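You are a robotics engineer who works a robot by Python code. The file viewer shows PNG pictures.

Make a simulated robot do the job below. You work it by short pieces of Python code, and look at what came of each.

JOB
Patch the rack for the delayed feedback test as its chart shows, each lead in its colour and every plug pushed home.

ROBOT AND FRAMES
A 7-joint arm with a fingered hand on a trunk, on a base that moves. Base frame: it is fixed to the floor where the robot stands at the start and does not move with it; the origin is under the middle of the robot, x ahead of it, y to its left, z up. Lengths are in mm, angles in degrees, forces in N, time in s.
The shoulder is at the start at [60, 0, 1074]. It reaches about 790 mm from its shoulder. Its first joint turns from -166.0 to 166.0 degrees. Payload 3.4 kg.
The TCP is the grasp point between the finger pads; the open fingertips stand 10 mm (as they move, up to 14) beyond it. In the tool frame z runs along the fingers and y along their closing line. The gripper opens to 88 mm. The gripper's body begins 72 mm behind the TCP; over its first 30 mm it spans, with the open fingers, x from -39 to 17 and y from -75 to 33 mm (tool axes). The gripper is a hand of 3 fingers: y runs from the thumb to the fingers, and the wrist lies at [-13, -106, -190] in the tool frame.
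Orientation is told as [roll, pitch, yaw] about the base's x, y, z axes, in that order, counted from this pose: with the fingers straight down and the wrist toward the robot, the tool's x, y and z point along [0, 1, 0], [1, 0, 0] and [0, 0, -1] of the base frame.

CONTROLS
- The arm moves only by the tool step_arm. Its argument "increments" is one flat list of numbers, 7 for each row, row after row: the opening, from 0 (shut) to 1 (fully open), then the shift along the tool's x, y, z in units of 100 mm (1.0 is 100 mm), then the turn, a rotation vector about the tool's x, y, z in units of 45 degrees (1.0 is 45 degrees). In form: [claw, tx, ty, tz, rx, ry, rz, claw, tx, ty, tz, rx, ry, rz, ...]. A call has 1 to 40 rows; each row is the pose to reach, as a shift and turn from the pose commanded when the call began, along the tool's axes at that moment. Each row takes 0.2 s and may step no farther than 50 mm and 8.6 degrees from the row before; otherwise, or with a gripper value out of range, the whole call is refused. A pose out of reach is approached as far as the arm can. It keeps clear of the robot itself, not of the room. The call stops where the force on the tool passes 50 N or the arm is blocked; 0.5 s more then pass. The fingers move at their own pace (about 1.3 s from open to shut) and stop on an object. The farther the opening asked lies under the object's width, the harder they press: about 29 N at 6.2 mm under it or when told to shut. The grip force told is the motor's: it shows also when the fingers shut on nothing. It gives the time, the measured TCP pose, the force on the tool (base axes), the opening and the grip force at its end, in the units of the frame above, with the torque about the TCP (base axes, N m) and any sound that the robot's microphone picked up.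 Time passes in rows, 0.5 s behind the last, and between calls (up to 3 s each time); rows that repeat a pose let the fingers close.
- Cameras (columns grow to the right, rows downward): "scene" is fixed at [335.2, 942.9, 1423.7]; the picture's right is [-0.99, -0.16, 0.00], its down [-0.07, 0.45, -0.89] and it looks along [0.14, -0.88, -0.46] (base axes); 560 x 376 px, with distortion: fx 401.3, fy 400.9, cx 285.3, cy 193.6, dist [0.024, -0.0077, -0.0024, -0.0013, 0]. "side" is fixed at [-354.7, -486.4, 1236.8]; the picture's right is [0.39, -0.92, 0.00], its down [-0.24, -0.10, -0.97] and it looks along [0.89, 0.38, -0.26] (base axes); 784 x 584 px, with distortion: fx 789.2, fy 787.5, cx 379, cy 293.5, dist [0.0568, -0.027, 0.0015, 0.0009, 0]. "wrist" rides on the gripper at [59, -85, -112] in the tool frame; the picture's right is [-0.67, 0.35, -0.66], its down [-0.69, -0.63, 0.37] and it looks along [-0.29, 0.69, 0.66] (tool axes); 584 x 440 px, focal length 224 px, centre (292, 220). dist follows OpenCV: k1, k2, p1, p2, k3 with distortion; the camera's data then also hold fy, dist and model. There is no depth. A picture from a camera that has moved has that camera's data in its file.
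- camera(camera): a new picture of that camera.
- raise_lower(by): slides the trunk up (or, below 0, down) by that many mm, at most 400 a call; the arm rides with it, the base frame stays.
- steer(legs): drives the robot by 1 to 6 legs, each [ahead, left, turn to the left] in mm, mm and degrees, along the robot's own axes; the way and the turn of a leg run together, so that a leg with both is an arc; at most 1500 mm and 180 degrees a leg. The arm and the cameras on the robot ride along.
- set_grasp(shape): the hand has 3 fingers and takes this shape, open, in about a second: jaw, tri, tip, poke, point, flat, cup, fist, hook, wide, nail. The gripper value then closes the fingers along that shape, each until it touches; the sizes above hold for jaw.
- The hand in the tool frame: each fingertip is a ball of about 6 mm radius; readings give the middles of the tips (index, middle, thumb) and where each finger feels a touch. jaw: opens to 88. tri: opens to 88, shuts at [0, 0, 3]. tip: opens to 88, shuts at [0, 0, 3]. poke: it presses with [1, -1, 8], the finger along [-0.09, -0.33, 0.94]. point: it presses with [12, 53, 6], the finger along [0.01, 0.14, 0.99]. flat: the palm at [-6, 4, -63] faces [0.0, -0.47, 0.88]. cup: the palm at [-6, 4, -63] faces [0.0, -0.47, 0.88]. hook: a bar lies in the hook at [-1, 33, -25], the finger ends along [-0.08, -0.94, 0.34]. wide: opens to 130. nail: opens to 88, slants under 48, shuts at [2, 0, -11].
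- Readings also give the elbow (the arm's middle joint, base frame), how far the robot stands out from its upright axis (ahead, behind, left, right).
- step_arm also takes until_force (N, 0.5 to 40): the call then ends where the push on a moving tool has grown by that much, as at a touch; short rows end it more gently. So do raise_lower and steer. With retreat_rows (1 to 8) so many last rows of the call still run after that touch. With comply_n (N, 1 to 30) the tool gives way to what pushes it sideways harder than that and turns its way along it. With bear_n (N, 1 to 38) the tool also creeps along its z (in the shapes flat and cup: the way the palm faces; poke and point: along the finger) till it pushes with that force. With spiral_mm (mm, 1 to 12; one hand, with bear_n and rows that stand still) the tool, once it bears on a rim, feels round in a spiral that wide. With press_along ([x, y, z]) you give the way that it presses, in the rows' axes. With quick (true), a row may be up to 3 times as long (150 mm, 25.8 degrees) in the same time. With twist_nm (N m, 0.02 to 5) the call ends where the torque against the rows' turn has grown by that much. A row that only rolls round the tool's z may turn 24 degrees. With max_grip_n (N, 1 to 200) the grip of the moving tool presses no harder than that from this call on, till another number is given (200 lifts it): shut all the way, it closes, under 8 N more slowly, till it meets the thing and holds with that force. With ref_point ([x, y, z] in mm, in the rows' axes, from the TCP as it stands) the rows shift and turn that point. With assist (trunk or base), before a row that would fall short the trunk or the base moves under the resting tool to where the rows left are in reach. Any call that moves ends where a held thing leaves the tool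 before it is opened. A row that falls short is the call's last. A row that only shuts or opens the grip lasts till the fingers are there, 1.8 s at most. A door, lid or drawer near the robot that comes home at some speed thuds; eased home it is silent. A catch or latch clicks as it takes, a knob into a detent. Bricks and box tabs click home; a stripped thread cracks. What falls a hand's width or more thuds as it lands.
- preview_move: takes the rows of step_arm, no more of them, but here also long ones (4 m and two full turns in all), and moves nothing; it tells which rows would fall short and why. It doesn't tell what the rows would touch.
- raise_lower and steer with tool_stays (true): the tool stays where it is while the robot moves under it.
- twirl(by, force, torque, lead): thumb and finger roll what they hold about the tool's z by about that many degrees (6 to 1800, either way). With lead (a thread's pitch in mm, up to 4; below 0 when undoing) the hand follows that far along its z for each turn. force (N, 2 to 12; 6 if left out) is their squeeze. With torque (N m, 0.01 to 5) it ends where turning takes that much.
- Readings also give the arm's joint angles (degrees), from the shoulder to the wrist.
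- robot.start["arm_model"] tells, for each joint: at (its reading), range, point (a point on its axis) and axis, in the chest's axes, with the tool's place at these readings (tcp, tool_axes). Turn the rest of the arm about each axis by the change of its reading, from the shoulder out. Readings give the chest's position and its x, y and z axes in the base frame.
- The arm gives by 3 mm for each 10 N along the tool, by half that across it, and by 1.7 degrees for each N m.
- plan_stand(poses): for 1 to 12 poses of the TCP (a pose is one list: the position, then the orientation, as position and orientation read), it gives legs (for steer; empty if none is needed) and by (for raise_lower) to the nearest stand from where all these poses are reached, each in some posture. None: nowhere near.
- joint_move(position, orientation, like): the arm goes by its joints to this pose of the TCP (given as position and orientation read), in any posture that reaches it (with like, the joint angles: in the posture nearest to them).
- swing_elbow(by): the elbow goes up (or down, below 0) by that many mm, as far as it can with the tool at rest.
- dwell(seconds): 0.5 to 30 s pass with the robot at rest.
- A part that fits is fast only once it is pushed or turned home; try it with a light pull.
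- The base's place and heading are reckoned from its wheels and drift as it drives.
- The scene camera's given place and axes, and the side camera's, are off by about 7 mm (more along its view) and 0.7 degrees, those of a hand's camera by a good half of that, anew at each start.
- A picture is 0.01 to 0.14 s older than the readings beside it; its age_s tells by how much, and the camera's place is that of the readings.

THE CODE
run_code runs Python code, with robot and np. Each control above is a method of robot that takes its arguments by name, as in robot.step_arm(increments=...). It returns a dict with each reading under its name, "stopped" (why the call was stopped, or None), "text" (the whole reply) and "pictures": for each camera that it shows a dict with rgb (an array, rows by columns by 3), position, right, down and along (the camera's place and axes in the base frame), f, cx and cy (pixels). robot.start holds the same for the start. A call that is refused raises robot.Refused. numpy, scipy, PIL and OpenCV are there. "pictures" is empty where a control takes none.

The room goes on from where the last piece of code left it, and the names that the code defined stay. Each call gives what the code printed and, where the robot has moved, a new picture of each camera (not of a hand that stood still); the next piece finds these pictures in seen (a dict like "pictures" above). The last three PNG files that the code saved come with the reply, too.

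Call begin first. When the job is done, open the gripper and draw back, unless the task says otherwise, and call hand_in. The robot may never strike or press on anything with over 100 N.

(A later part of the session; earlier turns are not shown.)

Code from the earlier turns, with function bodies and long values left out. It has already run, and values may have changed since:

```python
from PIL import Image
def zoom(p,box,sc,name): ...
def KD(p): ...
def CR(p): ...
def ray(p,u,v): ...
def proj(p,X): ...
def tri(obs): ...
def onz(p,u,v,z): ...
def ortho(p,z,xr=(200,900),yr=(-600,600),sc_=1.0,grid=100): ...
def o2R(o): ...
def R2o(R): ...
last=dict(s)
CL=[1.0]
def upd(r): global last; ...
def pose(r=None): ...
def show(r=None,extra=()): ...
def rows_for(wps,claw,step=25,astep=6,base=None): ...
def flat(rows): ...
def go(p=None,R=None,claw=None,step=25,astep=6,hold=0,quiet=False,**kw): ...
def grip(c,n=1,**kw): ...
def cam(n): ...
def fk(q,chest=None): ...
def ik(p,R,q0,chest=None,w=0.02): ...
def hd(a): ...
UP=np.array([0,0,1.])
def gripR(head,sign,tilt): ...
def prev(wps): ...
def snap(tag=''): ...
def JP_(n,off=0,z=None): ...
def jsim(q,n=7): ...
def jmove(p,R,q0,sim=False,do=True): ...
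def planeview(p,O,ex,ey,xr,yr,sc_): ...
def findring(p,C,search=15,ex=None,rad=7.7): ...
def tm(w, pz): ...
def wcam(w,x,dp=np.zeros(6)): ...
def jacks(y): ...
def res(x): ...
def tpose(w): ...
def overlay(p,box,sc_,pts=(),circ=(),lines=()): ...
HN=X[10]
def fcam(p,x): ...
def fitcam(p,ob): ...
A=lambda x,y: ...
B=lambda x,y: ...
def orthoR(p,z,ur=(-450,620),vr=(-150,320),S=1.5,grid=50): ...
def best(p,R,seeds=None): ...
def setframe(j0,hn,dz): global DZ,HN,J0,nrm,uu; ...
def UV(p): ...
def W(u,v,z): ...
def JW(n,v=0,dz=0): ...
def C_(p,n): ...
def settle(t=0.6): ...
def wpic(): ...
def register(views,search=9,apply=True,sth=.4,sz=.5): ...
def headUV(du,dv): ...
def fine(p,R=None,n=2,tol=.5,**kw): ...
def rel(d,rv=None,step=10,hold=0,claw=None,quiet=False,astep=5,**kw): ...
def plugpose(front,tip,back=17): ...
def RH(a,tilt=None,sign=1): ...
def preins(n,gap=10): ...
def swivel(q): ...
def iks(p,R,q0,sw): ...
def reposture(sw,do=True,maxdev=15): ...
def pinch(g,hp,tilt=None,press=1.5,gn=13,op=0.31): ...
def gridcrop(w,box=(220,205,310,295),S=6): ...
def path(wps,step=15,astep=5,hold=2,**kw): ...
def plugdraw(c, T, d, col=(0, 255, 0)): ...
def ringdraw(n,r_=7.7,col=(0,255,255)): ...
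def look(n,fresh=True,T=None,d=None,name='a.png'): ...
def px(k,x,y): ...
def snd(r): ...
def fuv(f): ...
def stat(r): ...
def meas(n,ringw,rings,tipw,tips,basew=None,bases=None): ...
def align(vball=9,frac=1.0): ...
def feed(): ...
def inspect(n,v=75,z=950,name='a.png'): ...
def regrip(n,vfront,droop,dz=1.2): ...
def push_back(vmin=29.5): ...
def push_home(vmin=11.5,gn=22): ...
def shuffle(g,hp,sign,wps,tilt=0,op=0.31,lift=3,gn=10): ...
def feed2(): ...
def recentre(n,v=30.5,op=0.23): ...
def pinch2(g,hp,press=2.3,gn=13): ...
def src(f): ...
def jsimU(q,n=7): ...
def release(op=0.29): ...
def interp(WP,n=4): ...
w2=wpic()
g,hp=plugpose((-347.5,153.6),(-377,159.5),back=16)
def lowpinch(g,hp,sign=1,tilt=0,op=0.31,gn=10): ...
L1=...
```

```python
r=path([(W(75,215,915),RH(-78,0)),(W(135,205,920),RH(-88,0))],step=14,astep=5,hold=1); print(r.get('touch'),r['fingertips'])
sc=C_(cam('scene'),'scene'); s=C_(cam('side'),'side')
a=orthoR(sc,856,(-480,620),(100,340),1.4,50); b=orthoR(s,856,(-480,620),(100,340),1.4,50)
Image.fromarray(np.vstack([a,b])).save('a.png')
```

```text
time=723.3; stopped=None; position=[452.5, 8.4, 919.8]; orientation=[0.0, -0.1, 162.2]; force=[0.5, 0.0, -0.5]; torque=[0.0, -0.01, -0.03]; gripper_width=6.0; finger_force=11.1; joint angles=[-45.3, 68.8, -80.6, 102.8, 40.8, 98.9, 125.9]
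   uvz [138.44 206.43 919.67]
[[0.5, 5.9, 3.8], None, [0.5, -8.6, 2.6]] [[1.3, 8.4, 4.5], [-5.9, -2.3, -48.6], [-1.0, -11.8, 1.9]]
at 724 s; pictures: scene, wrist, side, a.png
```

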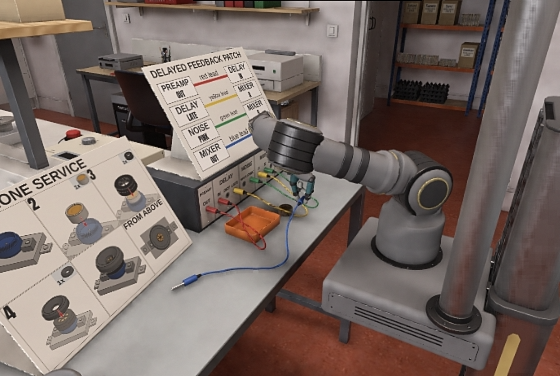

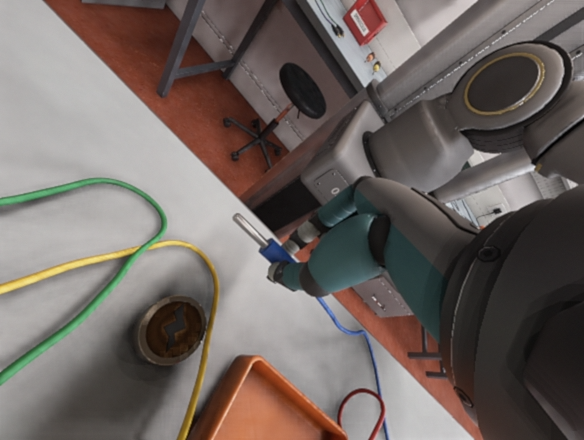

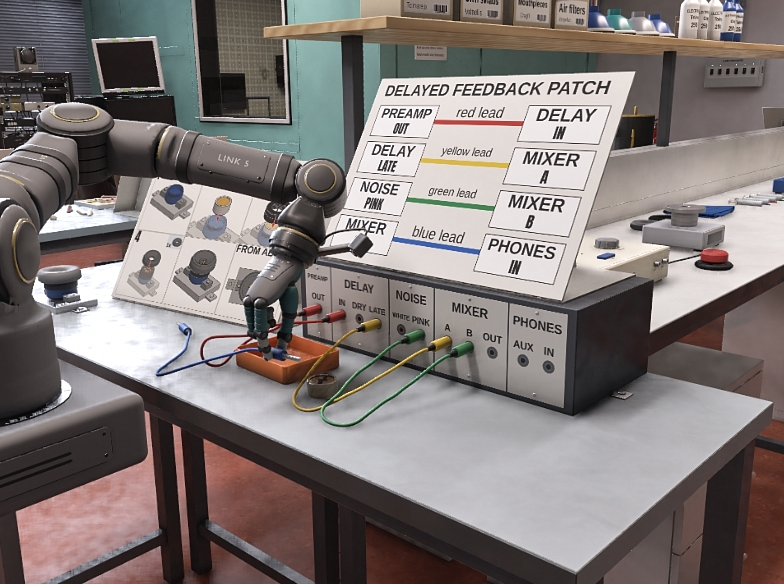

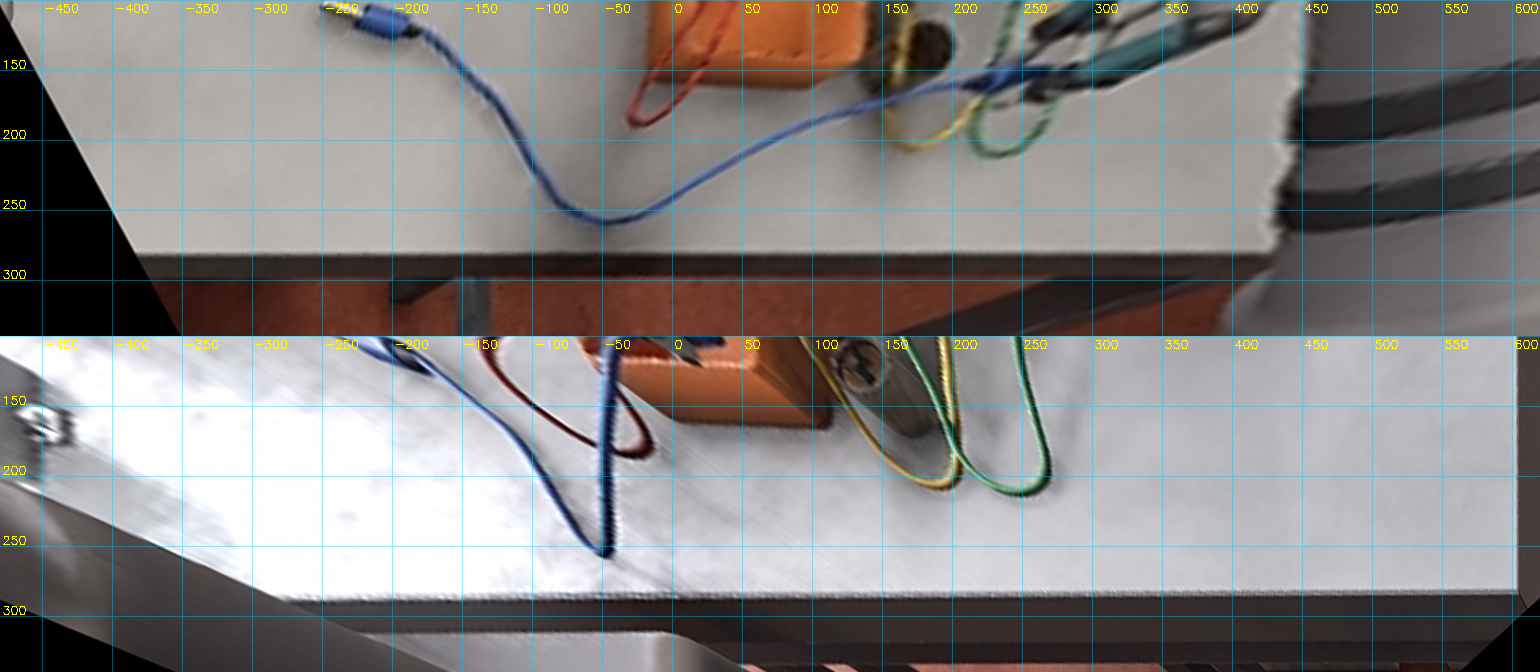

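```python
def tmap(vr=(60,340)):
    sc=C_(cam('scene'),'scene'); s=C_(cam('side'),'side')
    a=orthoR(sc,856,(-380,620),vr,1.5,50); b=orthoR(s,856,(-380,620),vr,1.5,50)
    Image.fromarray(np.vstack([a,b])).save('a.png')
r=path([(W(165,255,905),RH(-88,0)),(W(270,262,895),RH(-88,0))],step=12,astep=5,hold=1); print(r.get('touch'),r['fingertips']); tmap()
```

```text
time=726.8; stopped=None; position=[356.1, -95.6, 894.0]; orientation=[0.0, 0.5, 162.2]; force=[-0.7, -0.7, 0.6]; torque=[-0.01, 0.0, -0.03]; gripper_width=6.0; finger_force=10.9; joint angles=[-25.9, 70.9, -78.6, 105.5, 38.3, 85.0, 109.4]
   uvz [268.88 262.06 893.87]
[[1.5, 5.7, 3.9], None, [0.8, -8.1, 3.3]] [[1.3, 8.4, 4.5], [-5.9, -2.3, -48.6], [-1.0, -11.8, 1.9]]
at 727 s; pictures: scene, wrist, side, a.png
```

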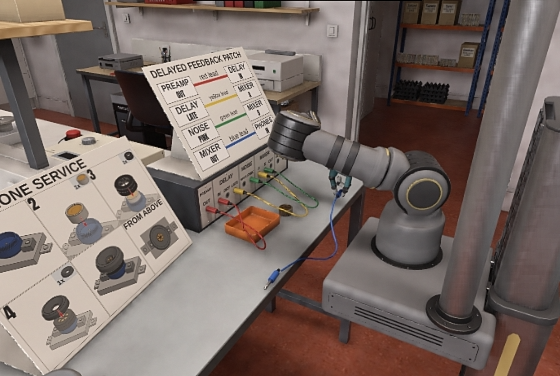

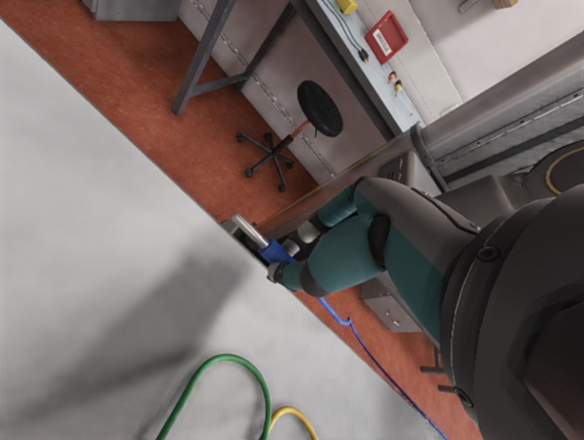

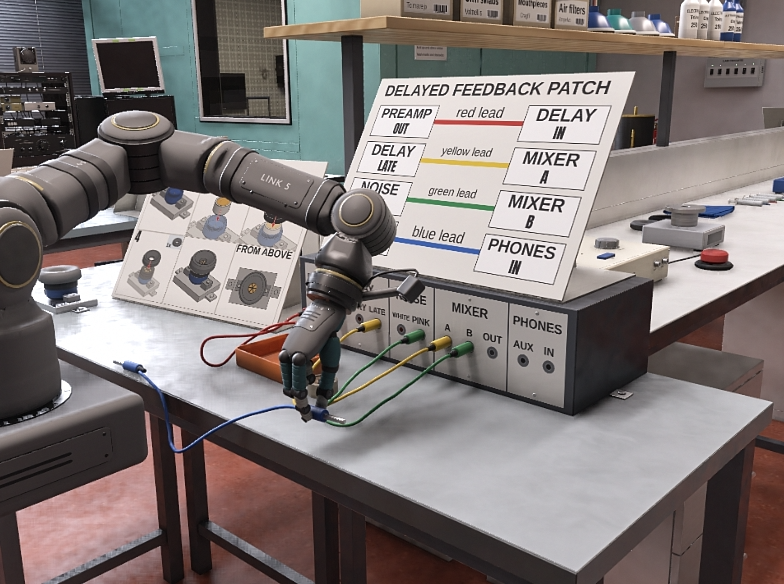

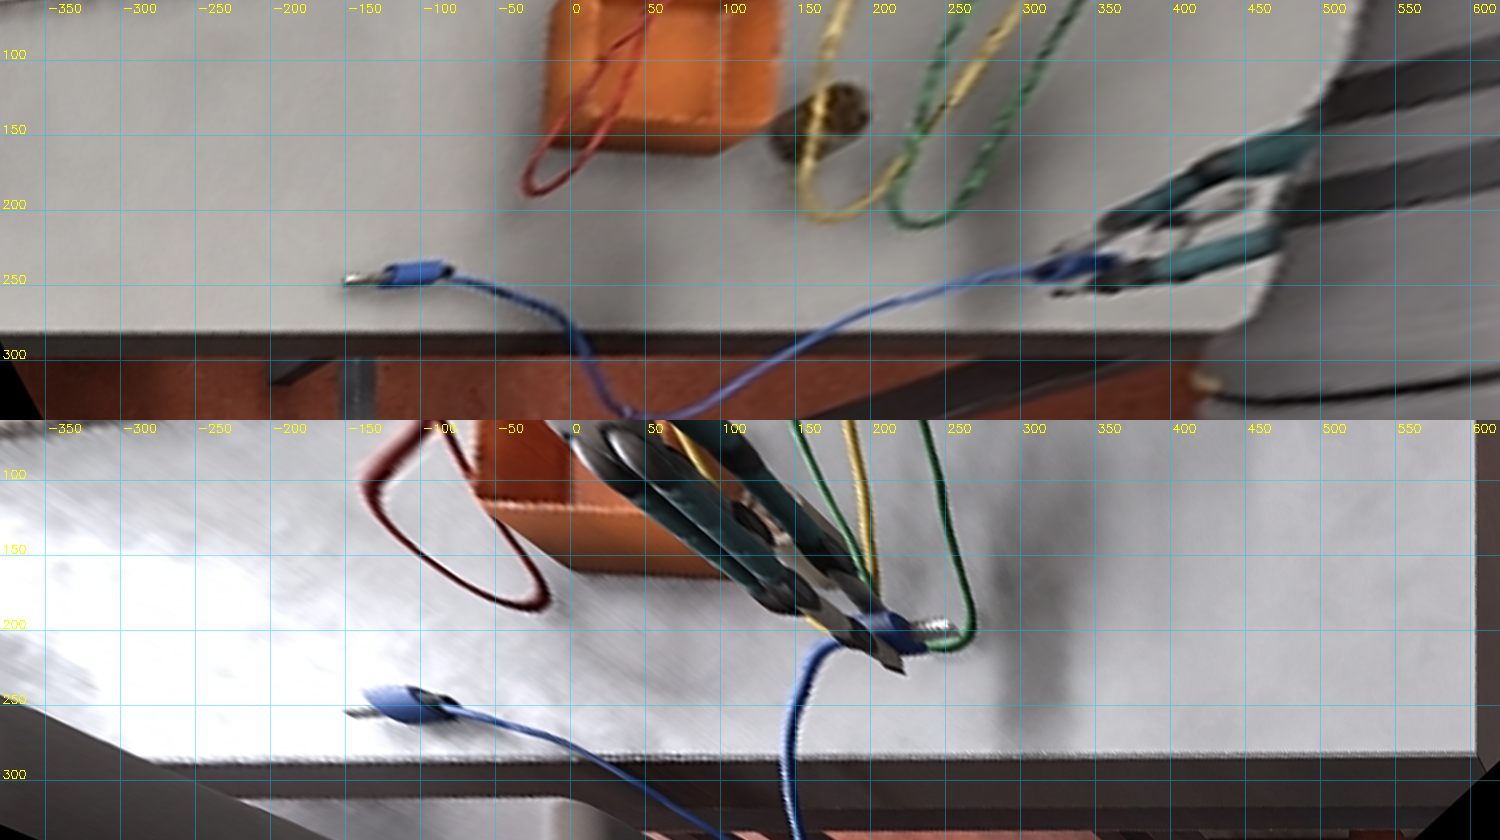

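```python
L=[(W(245,250,960),RH(-85,15)),(W(215,222,1030),RH(-80,35))]
prev(L+[(W(400,230,1030),RH(-75,35)),(W(585,225,1030),RH(-60,35))])
r=path(L,step=14,astep=4,hold=2); print(r.get('touch'),r['fingertips']); tmap()
```

```text
every row is in reach
fingertips at the last pose, as now bent (base frame): [[276.0, -410.0, 1028.0], [280.0, -372.0, 1067.0], [296.0, -404.0, 1029.0]]
time=733.5; stopped=None; position=[413.5, -58.0, 1032.7]; orientation=[34.7, -0.1, 170.1]; force=[-0.6, 0.4, -0.5]; torque=[0.03, 0.0, 0.03]; gripper_width=6.0; finger_force=11.1; joint angles=[-58.2, 78.8, -101.4, 110.8, 27.4, 85.8, 126.7]
   uvz [ 214.1   220.72 1032.57]
[[0.7, 6.4, 3.6], None, [-0.1, -7.7, 2.8]] [[1.3, 8.4, 4.5], [-5.9, -2.3, -48.6], [-1.0, -11.8, 1.9]]
at 734 s; pictures: scene, wrist, side, a.png
```

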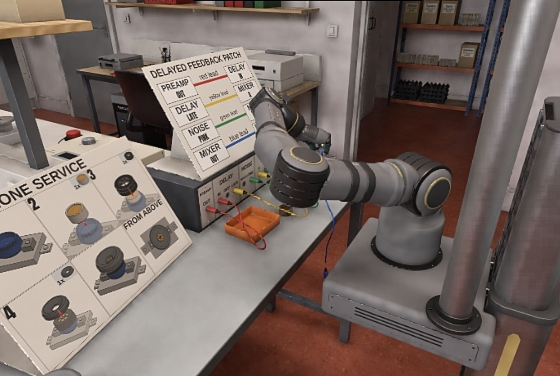

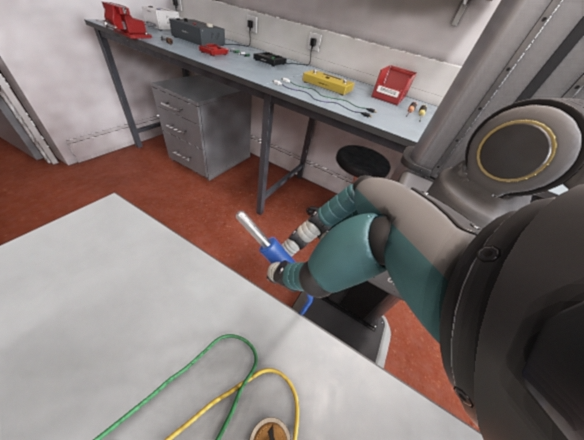

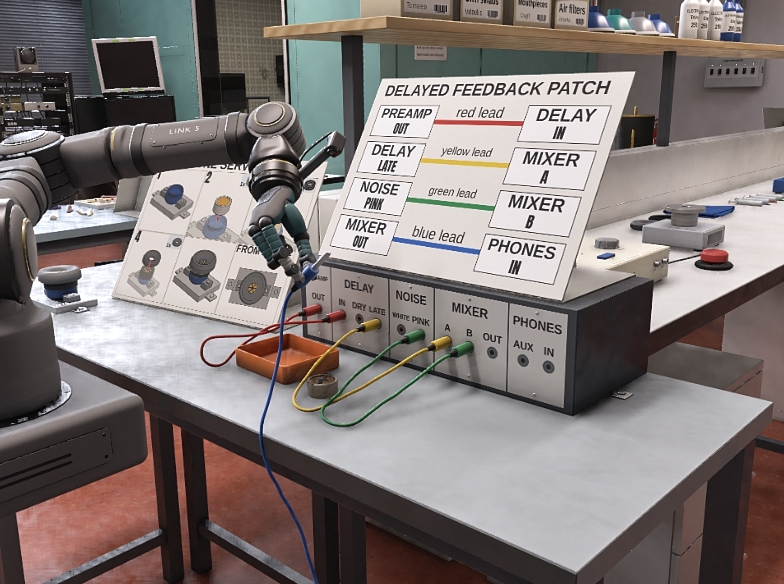

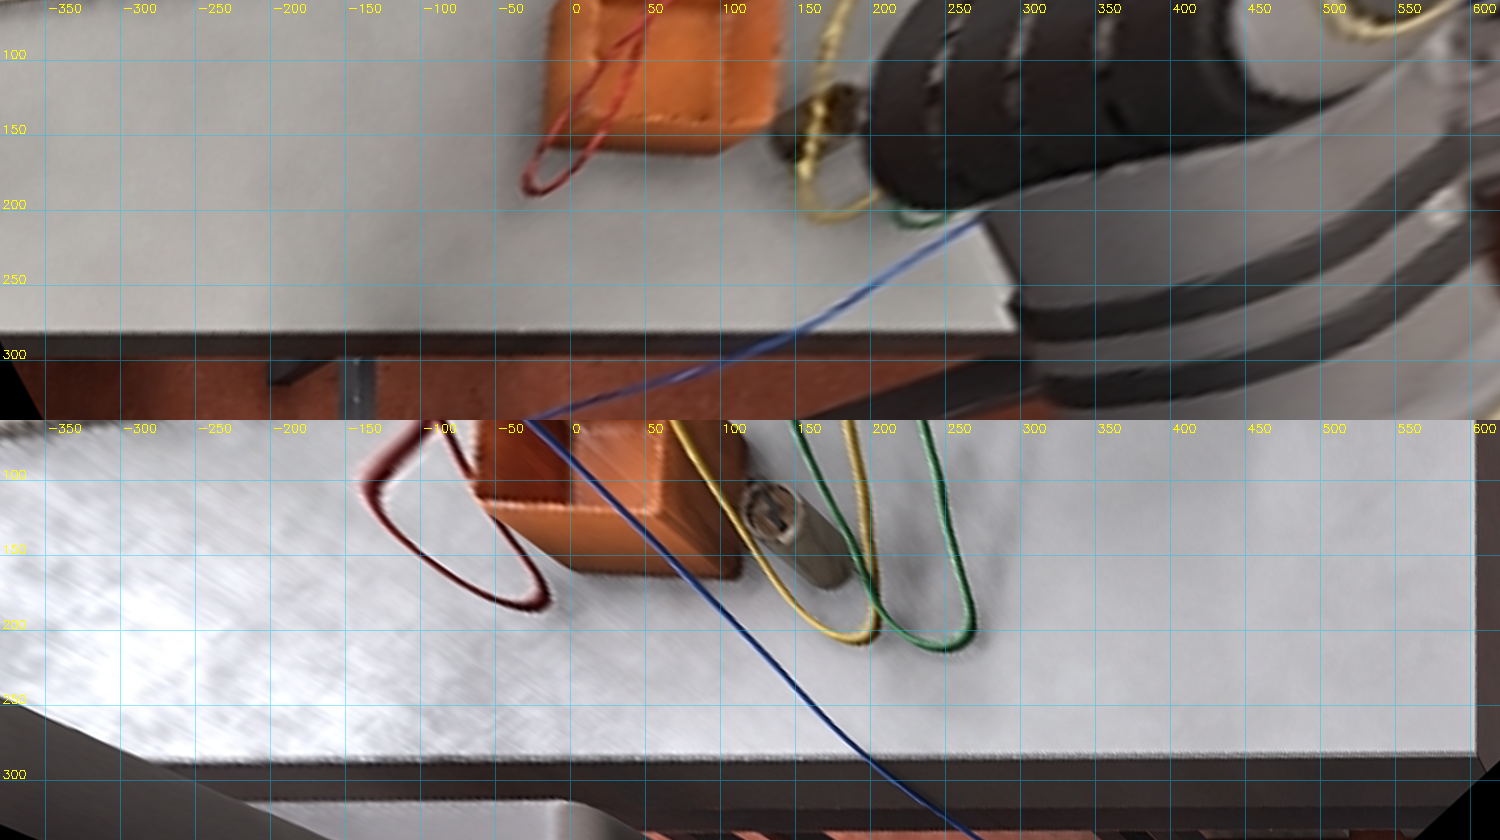

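```python
print(snd(r))
L=[(W(255,262,1140),RH(-70,50)),(W(345,262,1335),RH(-60,60)),(W(400,170,1335),RH(-60,60))]
t=robot.preview_move(increments=flat(rows_for(L,CL[0],step=100,astep=20)))['text']; print(t)
if t.startswith('every row'):
    r=path(L,step=15,astep=4,hold=2); print(r.get('touch'),r['fingertips'],snd(r))
```

```text
[]
every row is in reach
fingertips at the last pose, as now bent (base frame): [[391.0, -257.0, 1336.0], [393.0, -204.0, 1353.0], [411.0, -251.0, 1334.0]]
time=744.2; stopped=None; position=[399.0, -250.1, 1334.9]; orientation=[60.1, -0.4, -169.6]; force=[0.4, 0.5, -0.5]; torque=[0.0, 0.01, -0.02]; gripper_width=6.0; finger_force=11.0; joint angles=[-27.5, 52.4, -113.4, 71.8, 16.0, 65.0, 108.7]
   uvz [ 399.82  169.52 1334.77]
[[1.5, 5.4, 4.1], None, [2.2, -8.7, 2.7]] [[2.4, 8.8, 3.8], [-5.9, -2.3, -48.6], [0.9, -11.8, 2.8]] []
at 744 s; pictures: scene, wrist, side
```

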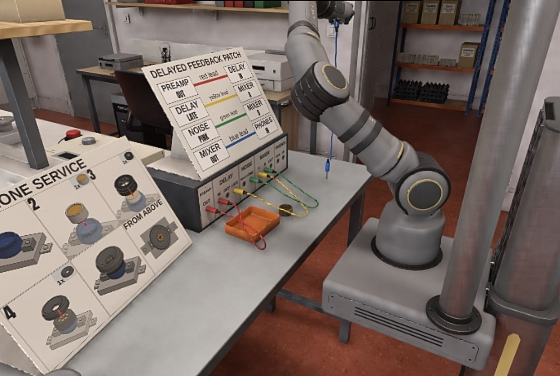

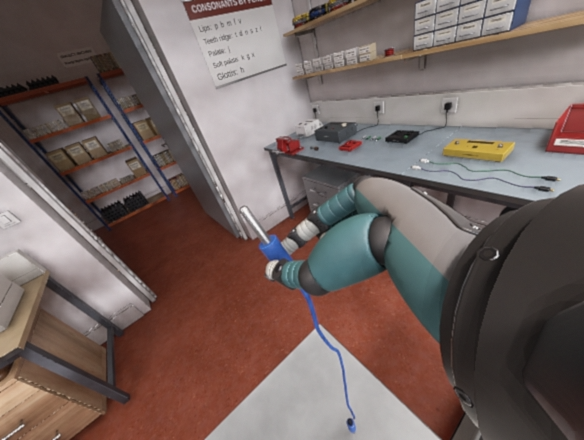

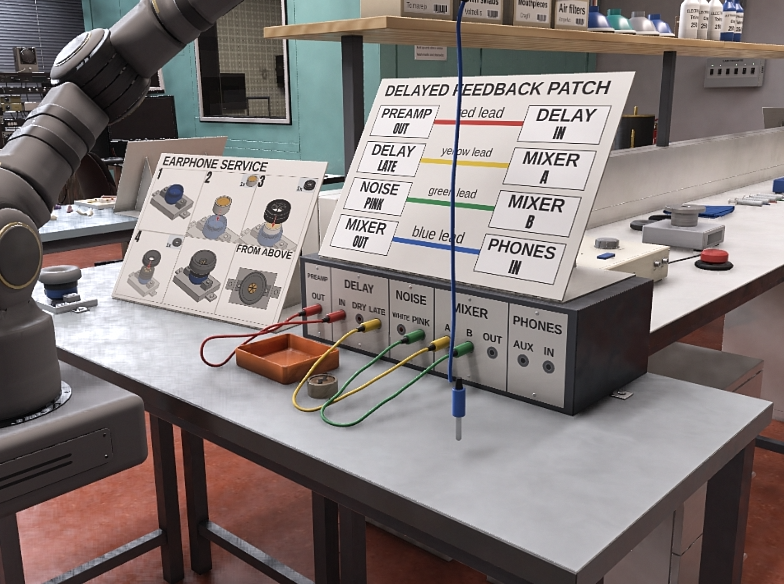

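```python
try:
    T,e=tri([(C_(seen['side'],'side'),459,440),(C_(seen['scene'],'scene'),327,178)]); print('tip',UV(T),e)
except Exception as ex: print(ex)
L=[(W(378,95,1345),RH(-60,60)),(W(378,95,1325),RH(-60,60)),(W(392,125,1290),RH(-58,60)),(W(425,185,1220),RH(-55,55)),(W(470,215,1110),RH(-50,50))]
t=robot.preview_move(increments=flat(rows_for(L,CL[0],step=100,astep=20)))['text']; print(t)
if t.startswith('every row'):
    r=path(L,step=13,astep=4,hold=1); print(r.get('touch'),r['fingertips'],snd(r))
```

```text
tip [400.73 168.63 866.46] [0.81 0.81]
every row is in reach
fingertips at the last pose, as now bent (base frame): [[326.0, -307.0, 1109.0], [320.0, -260.0, 1136.0], [345.0, -299.0, 1109.0]]
time=754.6; stopped=None; position=[332.1, -300.2, 1109.4]; orientation=[50.3, 0.5, -160.0]; force=[-0.8, 0.2, 0.3]; torque=[0.0, -0.02, 0.07]; gripper_width=5.9; finger_force=11.0; joint angles=[-28.3, 50.2, -94.8, 109.6, 20.9, 26.0, 98.8]
   uvz [ 469.57  215.58 1109.27]
[[1.8, 6.5, 4.3], None, [0.8, -6.7, 2.8]] [[1.4, 9.0, 4.2], [-5.9, -2.3, -48.6], [-0.9, -11.3, 1.6]] []
at 755 s; pictures: scene, wrist, side
```

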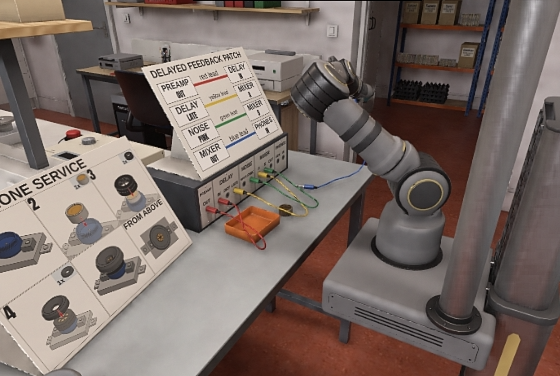

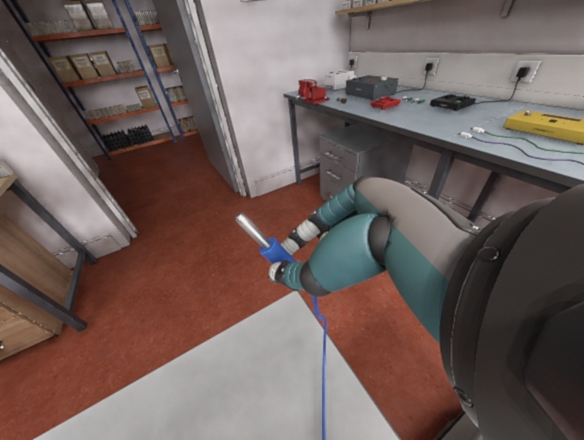

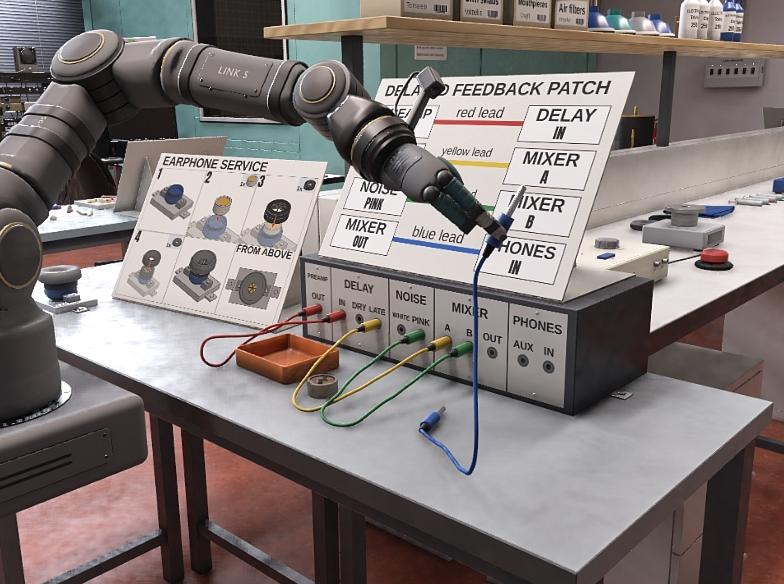

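```python
L=[(W(505,195,1025),RH(-42,40)),(W(540,140,935),RH(-32,28)),(W(552,105,880),RH(-25,20))]
t=robot.preview_move(increments=flat(rows_for(L+[(W(552,105,858),RH(-25,20))],CL[0],step=100,astep=20)))['text']; print(t)
if t.startswith('every row'):
    r=path(L,step=12,astep=4,hold=1); print(r.get('touch'),r['fingertips'],snd(r)); tmap((0,320))
```

```text
every row is in reach
fingertips at the last pose, as now bent (base frame): [[403.0, -422.0, 854.0], [393.0, -397.0, 901.0], [415.0, -406.0, 855.0]]
time=760.6; stopped=None; position=[407.9, -413.6, 879.0]; orientation=[19.9, -0.1, -134.8]; force=[0.2, -0.4, 0.2]; torque=[-0.04, 0.02, -0.01]; gripper_width=5.2; finger_force=10.8; joint angles=[20.9, 70.7, -49.9, 59.6, 20.6, 34.1, 75.8]
   uvz [550.72 105.94 878.87]
[[0.7, 6.2, 4.5], None, [1.1, -6.7, 3.1]] [[1.4, 9.0, 4.2], [-5.9, -2.3, -48.6], [0.8, -11.6, 2.8]] []
at 761 s; pictures: scene, wrist, side, a.png
```

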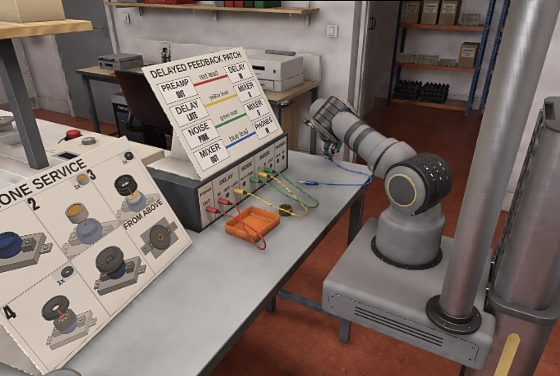

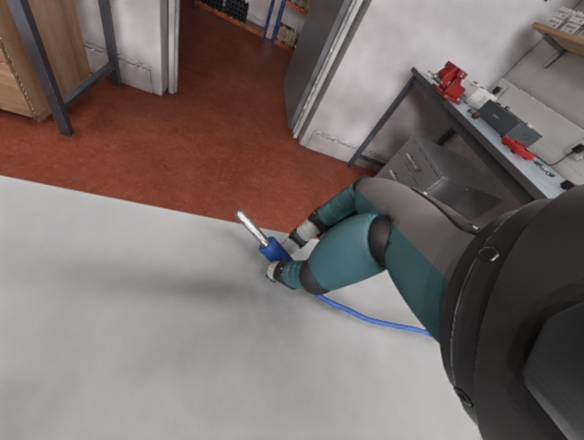

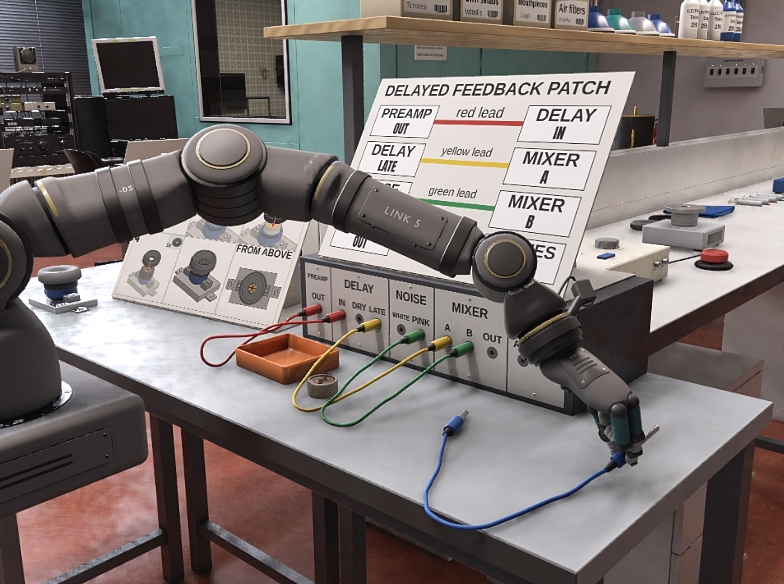

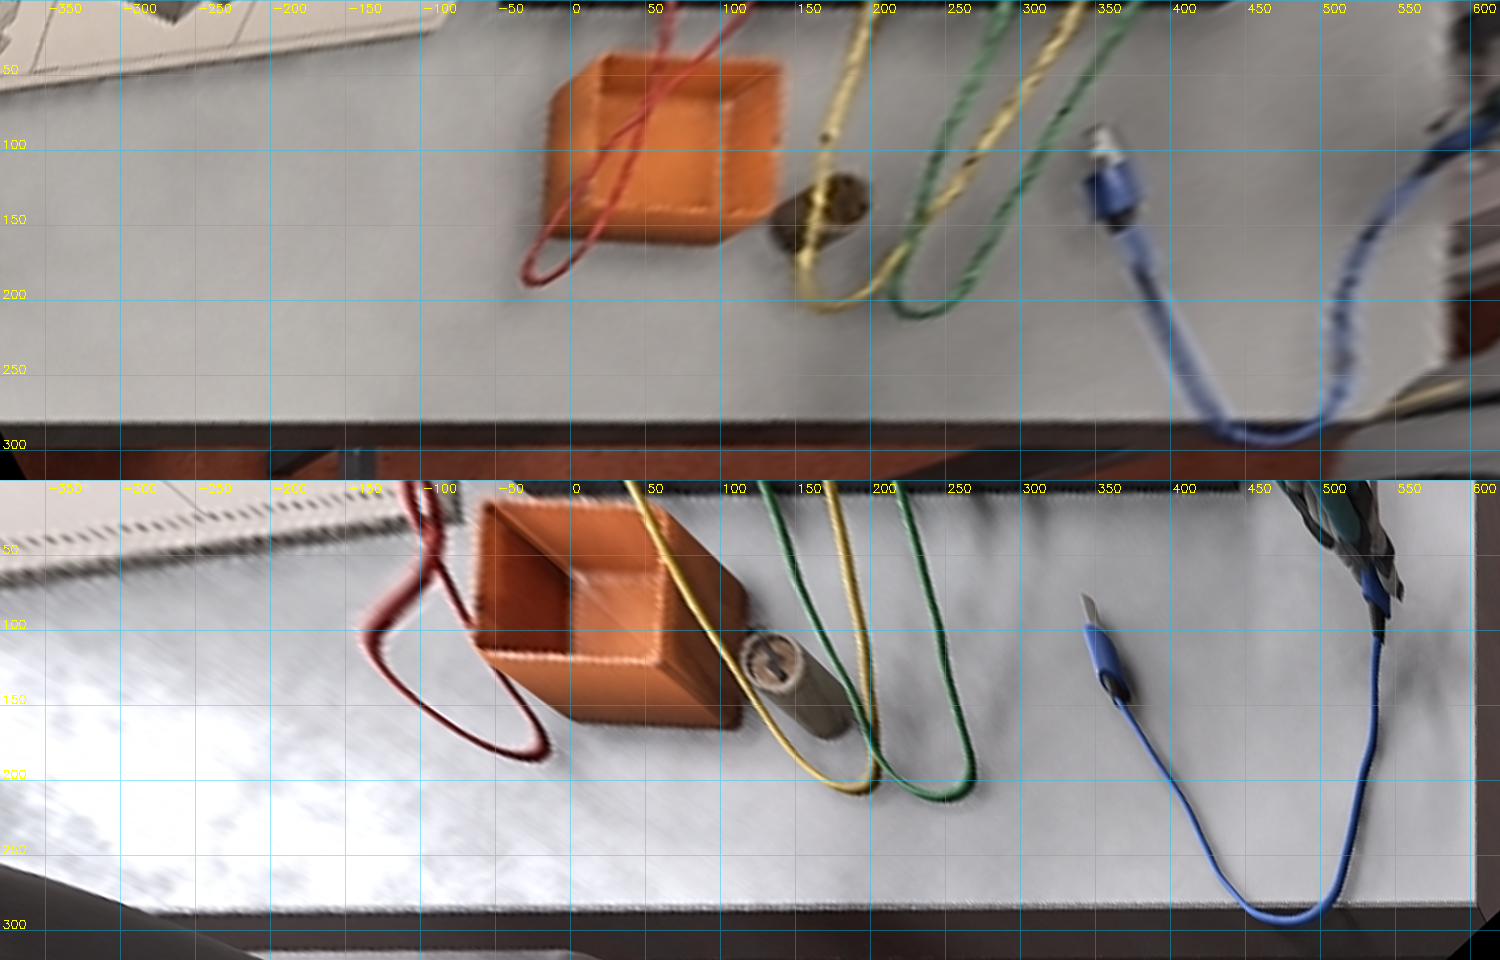

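```python
r=path([(W(515,88,876),RH(-12,16))],step=8,astep=3,hold=1)
r=rel(-UP*20,step=1.5,until_force=2.0,quiet=True); print(UV(pose()[0]),r.get('touch'))
grip(0.0,1,max_grip_n=4); grip(0.31,3); settle(1.0); w3=wpic()
r=rel(UP*60,step=10); settle(); tmap((0,320))
```

```text
time=762.1; stopped=None; position=[436.6, -386.5, 877.5]; orientation=[15.7, 0.2, -121.4]; force=[-0.4, 0.1, 0.4]; torque=[-0.01, 0.01, 0.01]; gripper_width=5.2; finger_force=10.9; joint angles=[19.2, 64.4, -43.3, 67.0, 18.6, 28.3, 61.7]
   uvz [515.52  88.08 877.37]
time=765.0; stopped=stopped in row 12: the force on the tool changed by as much as was asked; the commanded pose now lies on the row's line, as far along as the tool got; position=[435.7, -387.2, 865.0]; orientation=[15.7, 0.3, -121.5]; force=[0.2, -0.4, 0.5]; torque=[0.03, 0.02, 0.02]; gripper_width=5.1; finger_force=11.0; joint angles=[19.6, 66.1, -42.9, 66.3, 18.9, 27.4, 62.2]
   uvz [516.48  88.69 864.87]
[516.48  88.69 864.87] [[1.9, 6.8, 4.9], None, [2.3, -7.1, 3.3]]
time=770.2; stopped=None; position=[437.0, -386.6, 922.7]; orientation=[15.4, 0.0, -121.5]; force=[0.4, -0.6, -0.4]; torque=[0.02, 0.0, -0.02]; gripper_width=27.1; finger_force=0.0; joint angles=[18.3, 59.4, -44.9, 66.8, 17.1, 33.1, 60.4]
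   uvz [515.48  87.67 922.57]
at 771 s; pictures: scene, wrist, side, a.png
```

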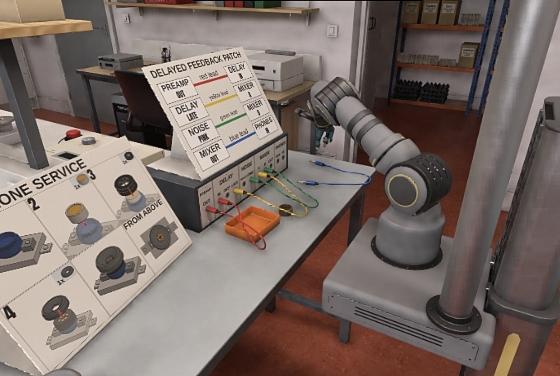

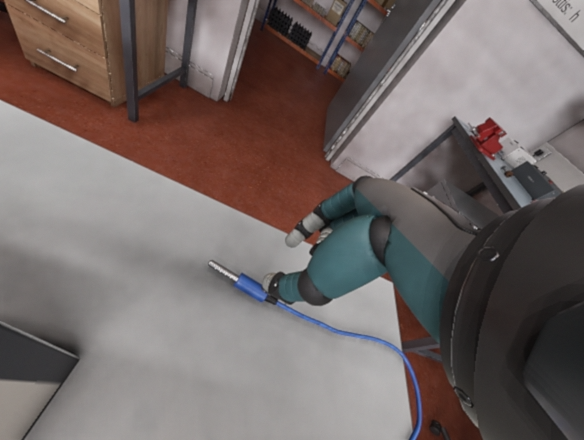

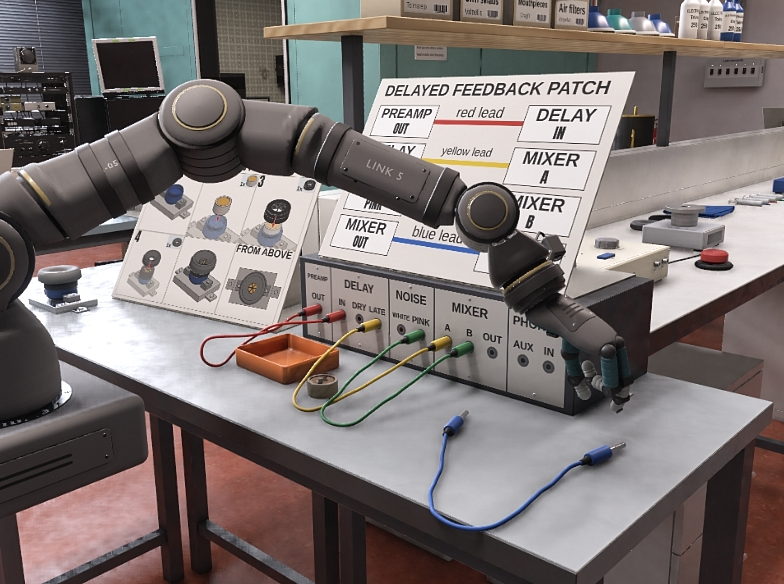

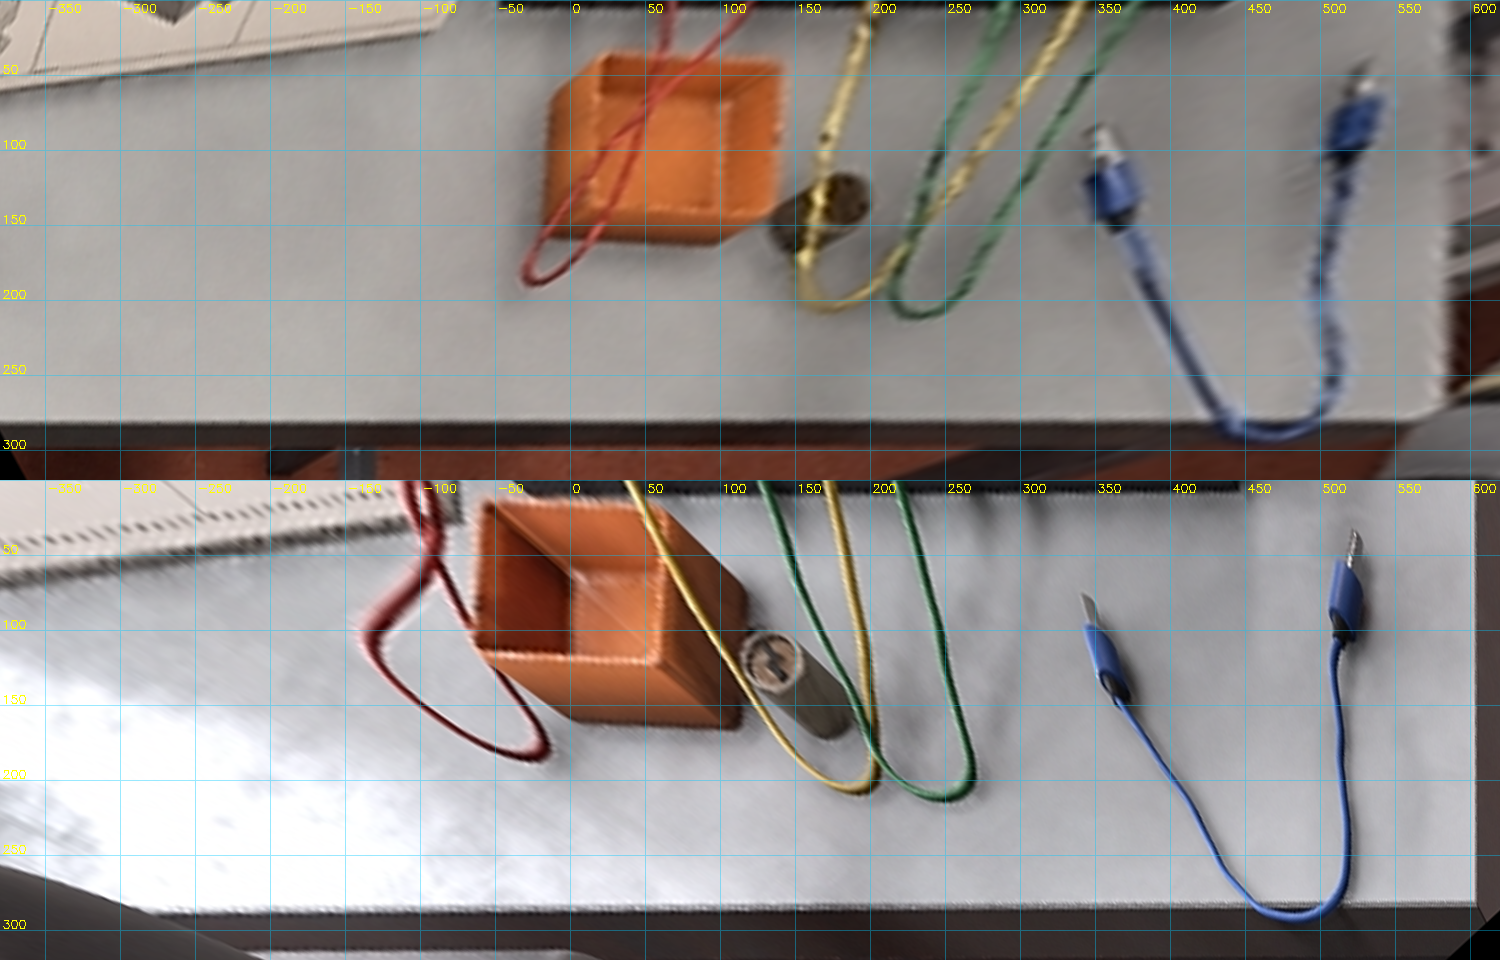

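```python
r=go(W(400,130,960),RH(10,10),step=15)
r=go(W(385,100,930),RH(50,0),step=15); settle(); wa=wpic()
r=go(W(356,124,930),RH(15),step=15); settle(); w2=wpic()
register([(wa,['M_OUT','AUX','P_IN']),(w2,['M_OUT','AUX','P_IN'])],search=8)
im=wa['rgb'].copy()
Image.fromarray(overlay(wa,(100,0,400,226),3,lines=ringdraw('M_OUT')+ringdraw('AUX')+ringdraw('P_IN')+ringdraw('B')+ringdraw('A'))).save('b.png')
Image.fromarray(orthoR(w2,858,(300,420),(60,170),8,10)).save('a.png')
```

```text
time=773.1; stopped=None; position=[435.0, -262.3, 961.1]; orientation=[10.4, -0.1, -99.7]; force=[-0.5, 0.6, -0.9]; torque=[0.02, 0.04, 0.06]; gripper_width=27.1; finger_force=0.1; joint angles=[2.7, 29.8, -44.4, 104.4, 6.9, 18.9, 41.1]
time=775.0; stopped=None; position=[470.9, -261.0, 930.6]; orientation=[-0.5, 0.0, -59.6]; force=[-0.3, 0.6, 0.7]; torque=[0.0, 0.04, 0.0]; gripper_width=27.1; finger_force=0.1; joint angles=[39.0, 29.8, -2.9, 99.2, 7.3, 14.1, -7.7]
time=777.5; stopped=None; position=[455.3, -224.0, 929.9]; orientation=[20.3, -0.1, -94.9]; force=[-0.1, -0.4, 0.5]; torque=[0.0, 0.0, -0.02]; gripper_width=27.1; finger_force=0.0; joint angles=[14.8, 22.8, -27.0, 117.3, 22.1, 1.6, 24.2]
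  M_OUT -2.7 0.5 0.32;  AUX -2.7 0.4 0.32;  P_IN -2.8 0.4 0.3;  M_OUT -2.7 1.0 0.33;  AUX -2.8 0.9 0.32;  P_IN -2.9 0.8 0.29;
 shift u,v,z,deg -2.7947291730664525 0.06093998453164722 -0.5202364534878285 0.13027281564952034 rms px 0.16415001373596386

 shift u,v,z,deg -0.0022564203001664554 0.0015259302807179148 0.0030823960327422285 0.003225243748554377 rms px 0.1659007864157199
at 778 s; pictures: scene, wrist, side, b.png, a.png
```

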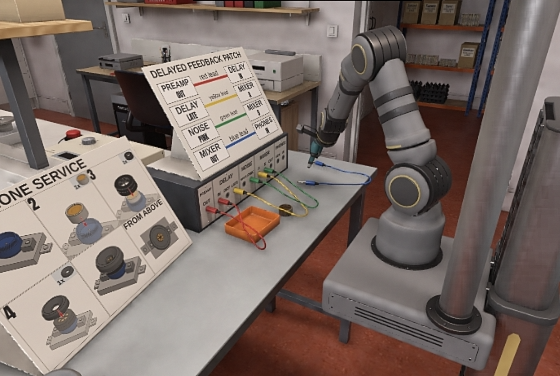

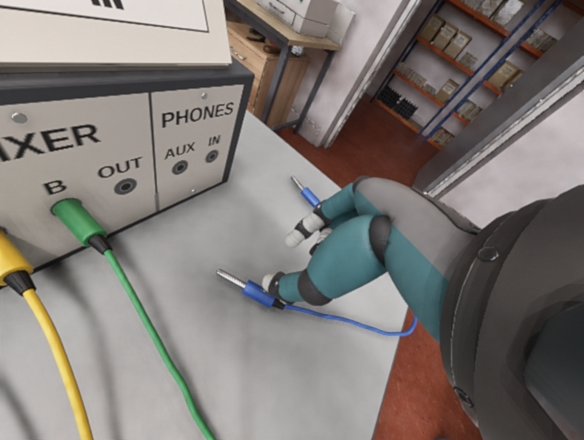

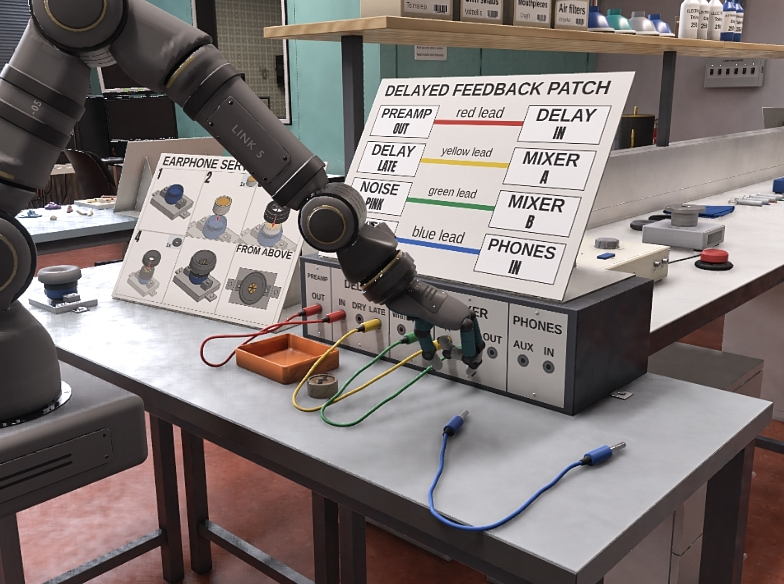

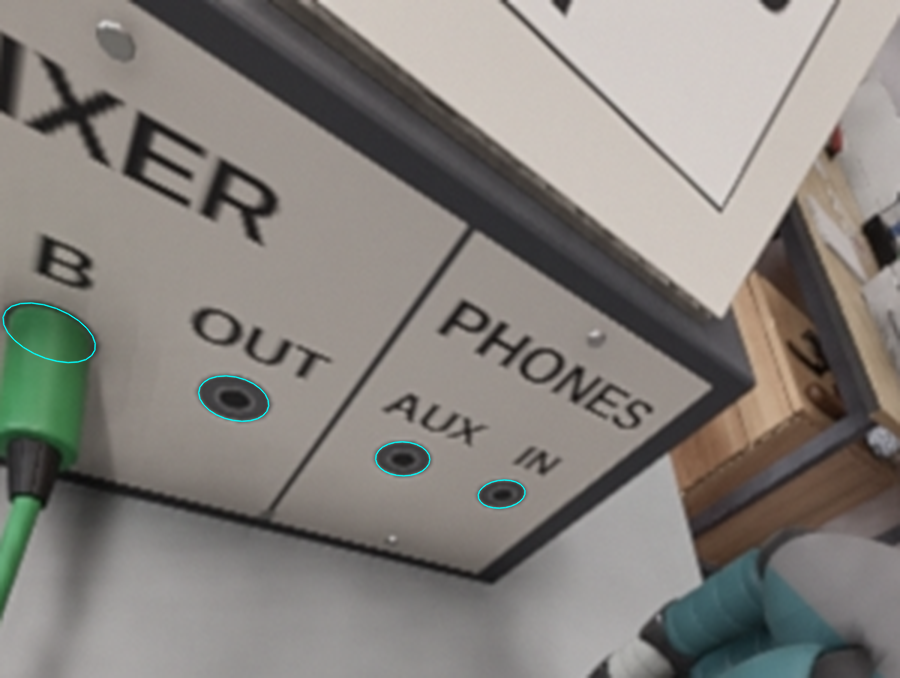

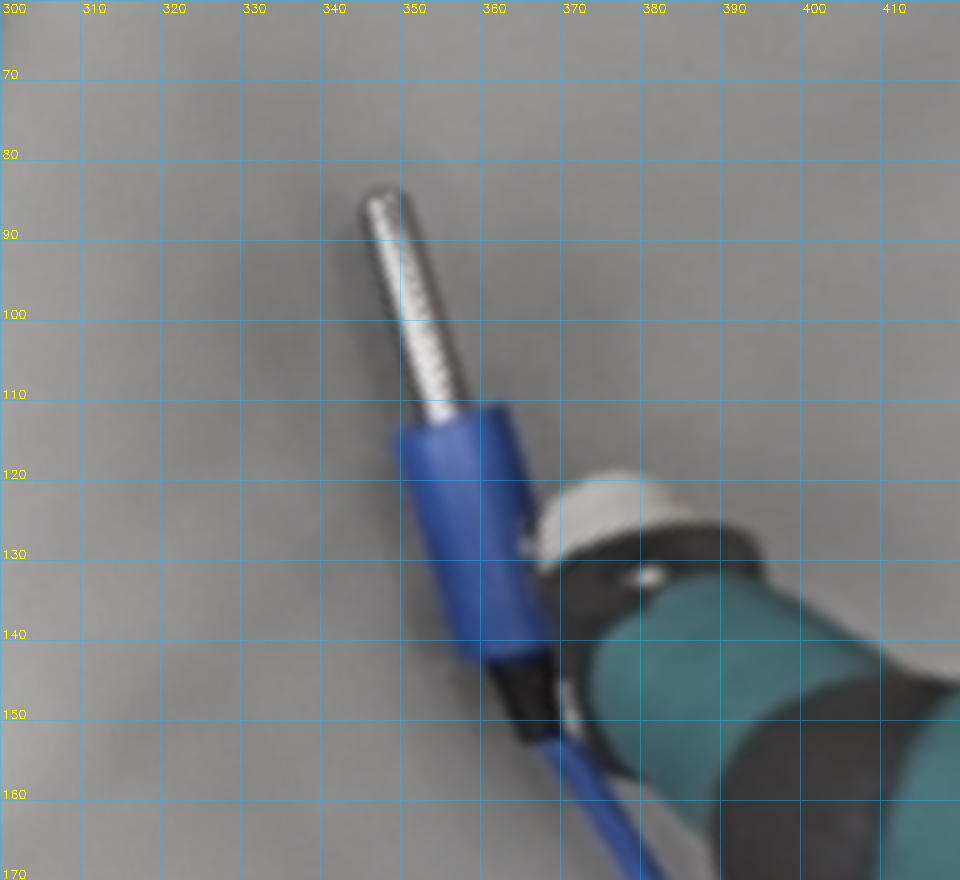

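```python
r=go(W(340,130,1000),RH(0),step=15)
r=go(W(190,150,1020),RH(-5),step=20)
r=upd(robot.steer(legs=[[0,-230,0]],until_force=8)); show(r); xy=r['robot x, y, heading']; print(xy,UV(np.array([xy[0],xy[1],0])),UV(pose()[0]))
print('swivel',swivel(np.array(last['joint angles']))); reposture(55,do=False)
```

```text
time=780.1; stopped=None; position=[457.6, -204.7, 999.0]; orientation=[20.1, 0.1, -109.3]; force=[-0.6, -1.1, -0.5]; torque=[0.0, 0.05, 0.01]; gripper_width=27.1; finger_force=0.1; joint angles=[-33.4, 29.7, -75.9, 116.4, 20.5, 19.7, 48.6]
time=782.3; stopped=None; position=[489.1, -57.0, 1021.7]; orientation=[19.9, 0.0, -114.8]; force=[-1.0, 0.2, -0.3]; torque=[0.06, -0.01, 0.02]; gripper_width=27.1; finger_force=0.1; joint angles=[-80.5, 47.5, -104.0, 129.0, 23.0, 37.2, 69.5]
time=787.2; stopped=None; position=[411.3, -277.0, 1020.0]; orientation=[19.9, 0.2, -114.4]; force=[0.0, 0.4, 0.3]; torque=[0.01, -0.01, -0.01]; gripper_width=27.1; finger_force=0.1; joint angles=[-80.5, 47.5, -104.1, 129.0, 23.0, 37.2, 69.4]
[67.0, -9.6, -19.5] [287.01 562.97   0.39] [ 423.44  148.92 1020.39]
swivel 50.34459695035478
   [ -79.   52. -105.  129.   30.   39.   64.] 55
at 787 s; pictures: scene, wrist, side
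```

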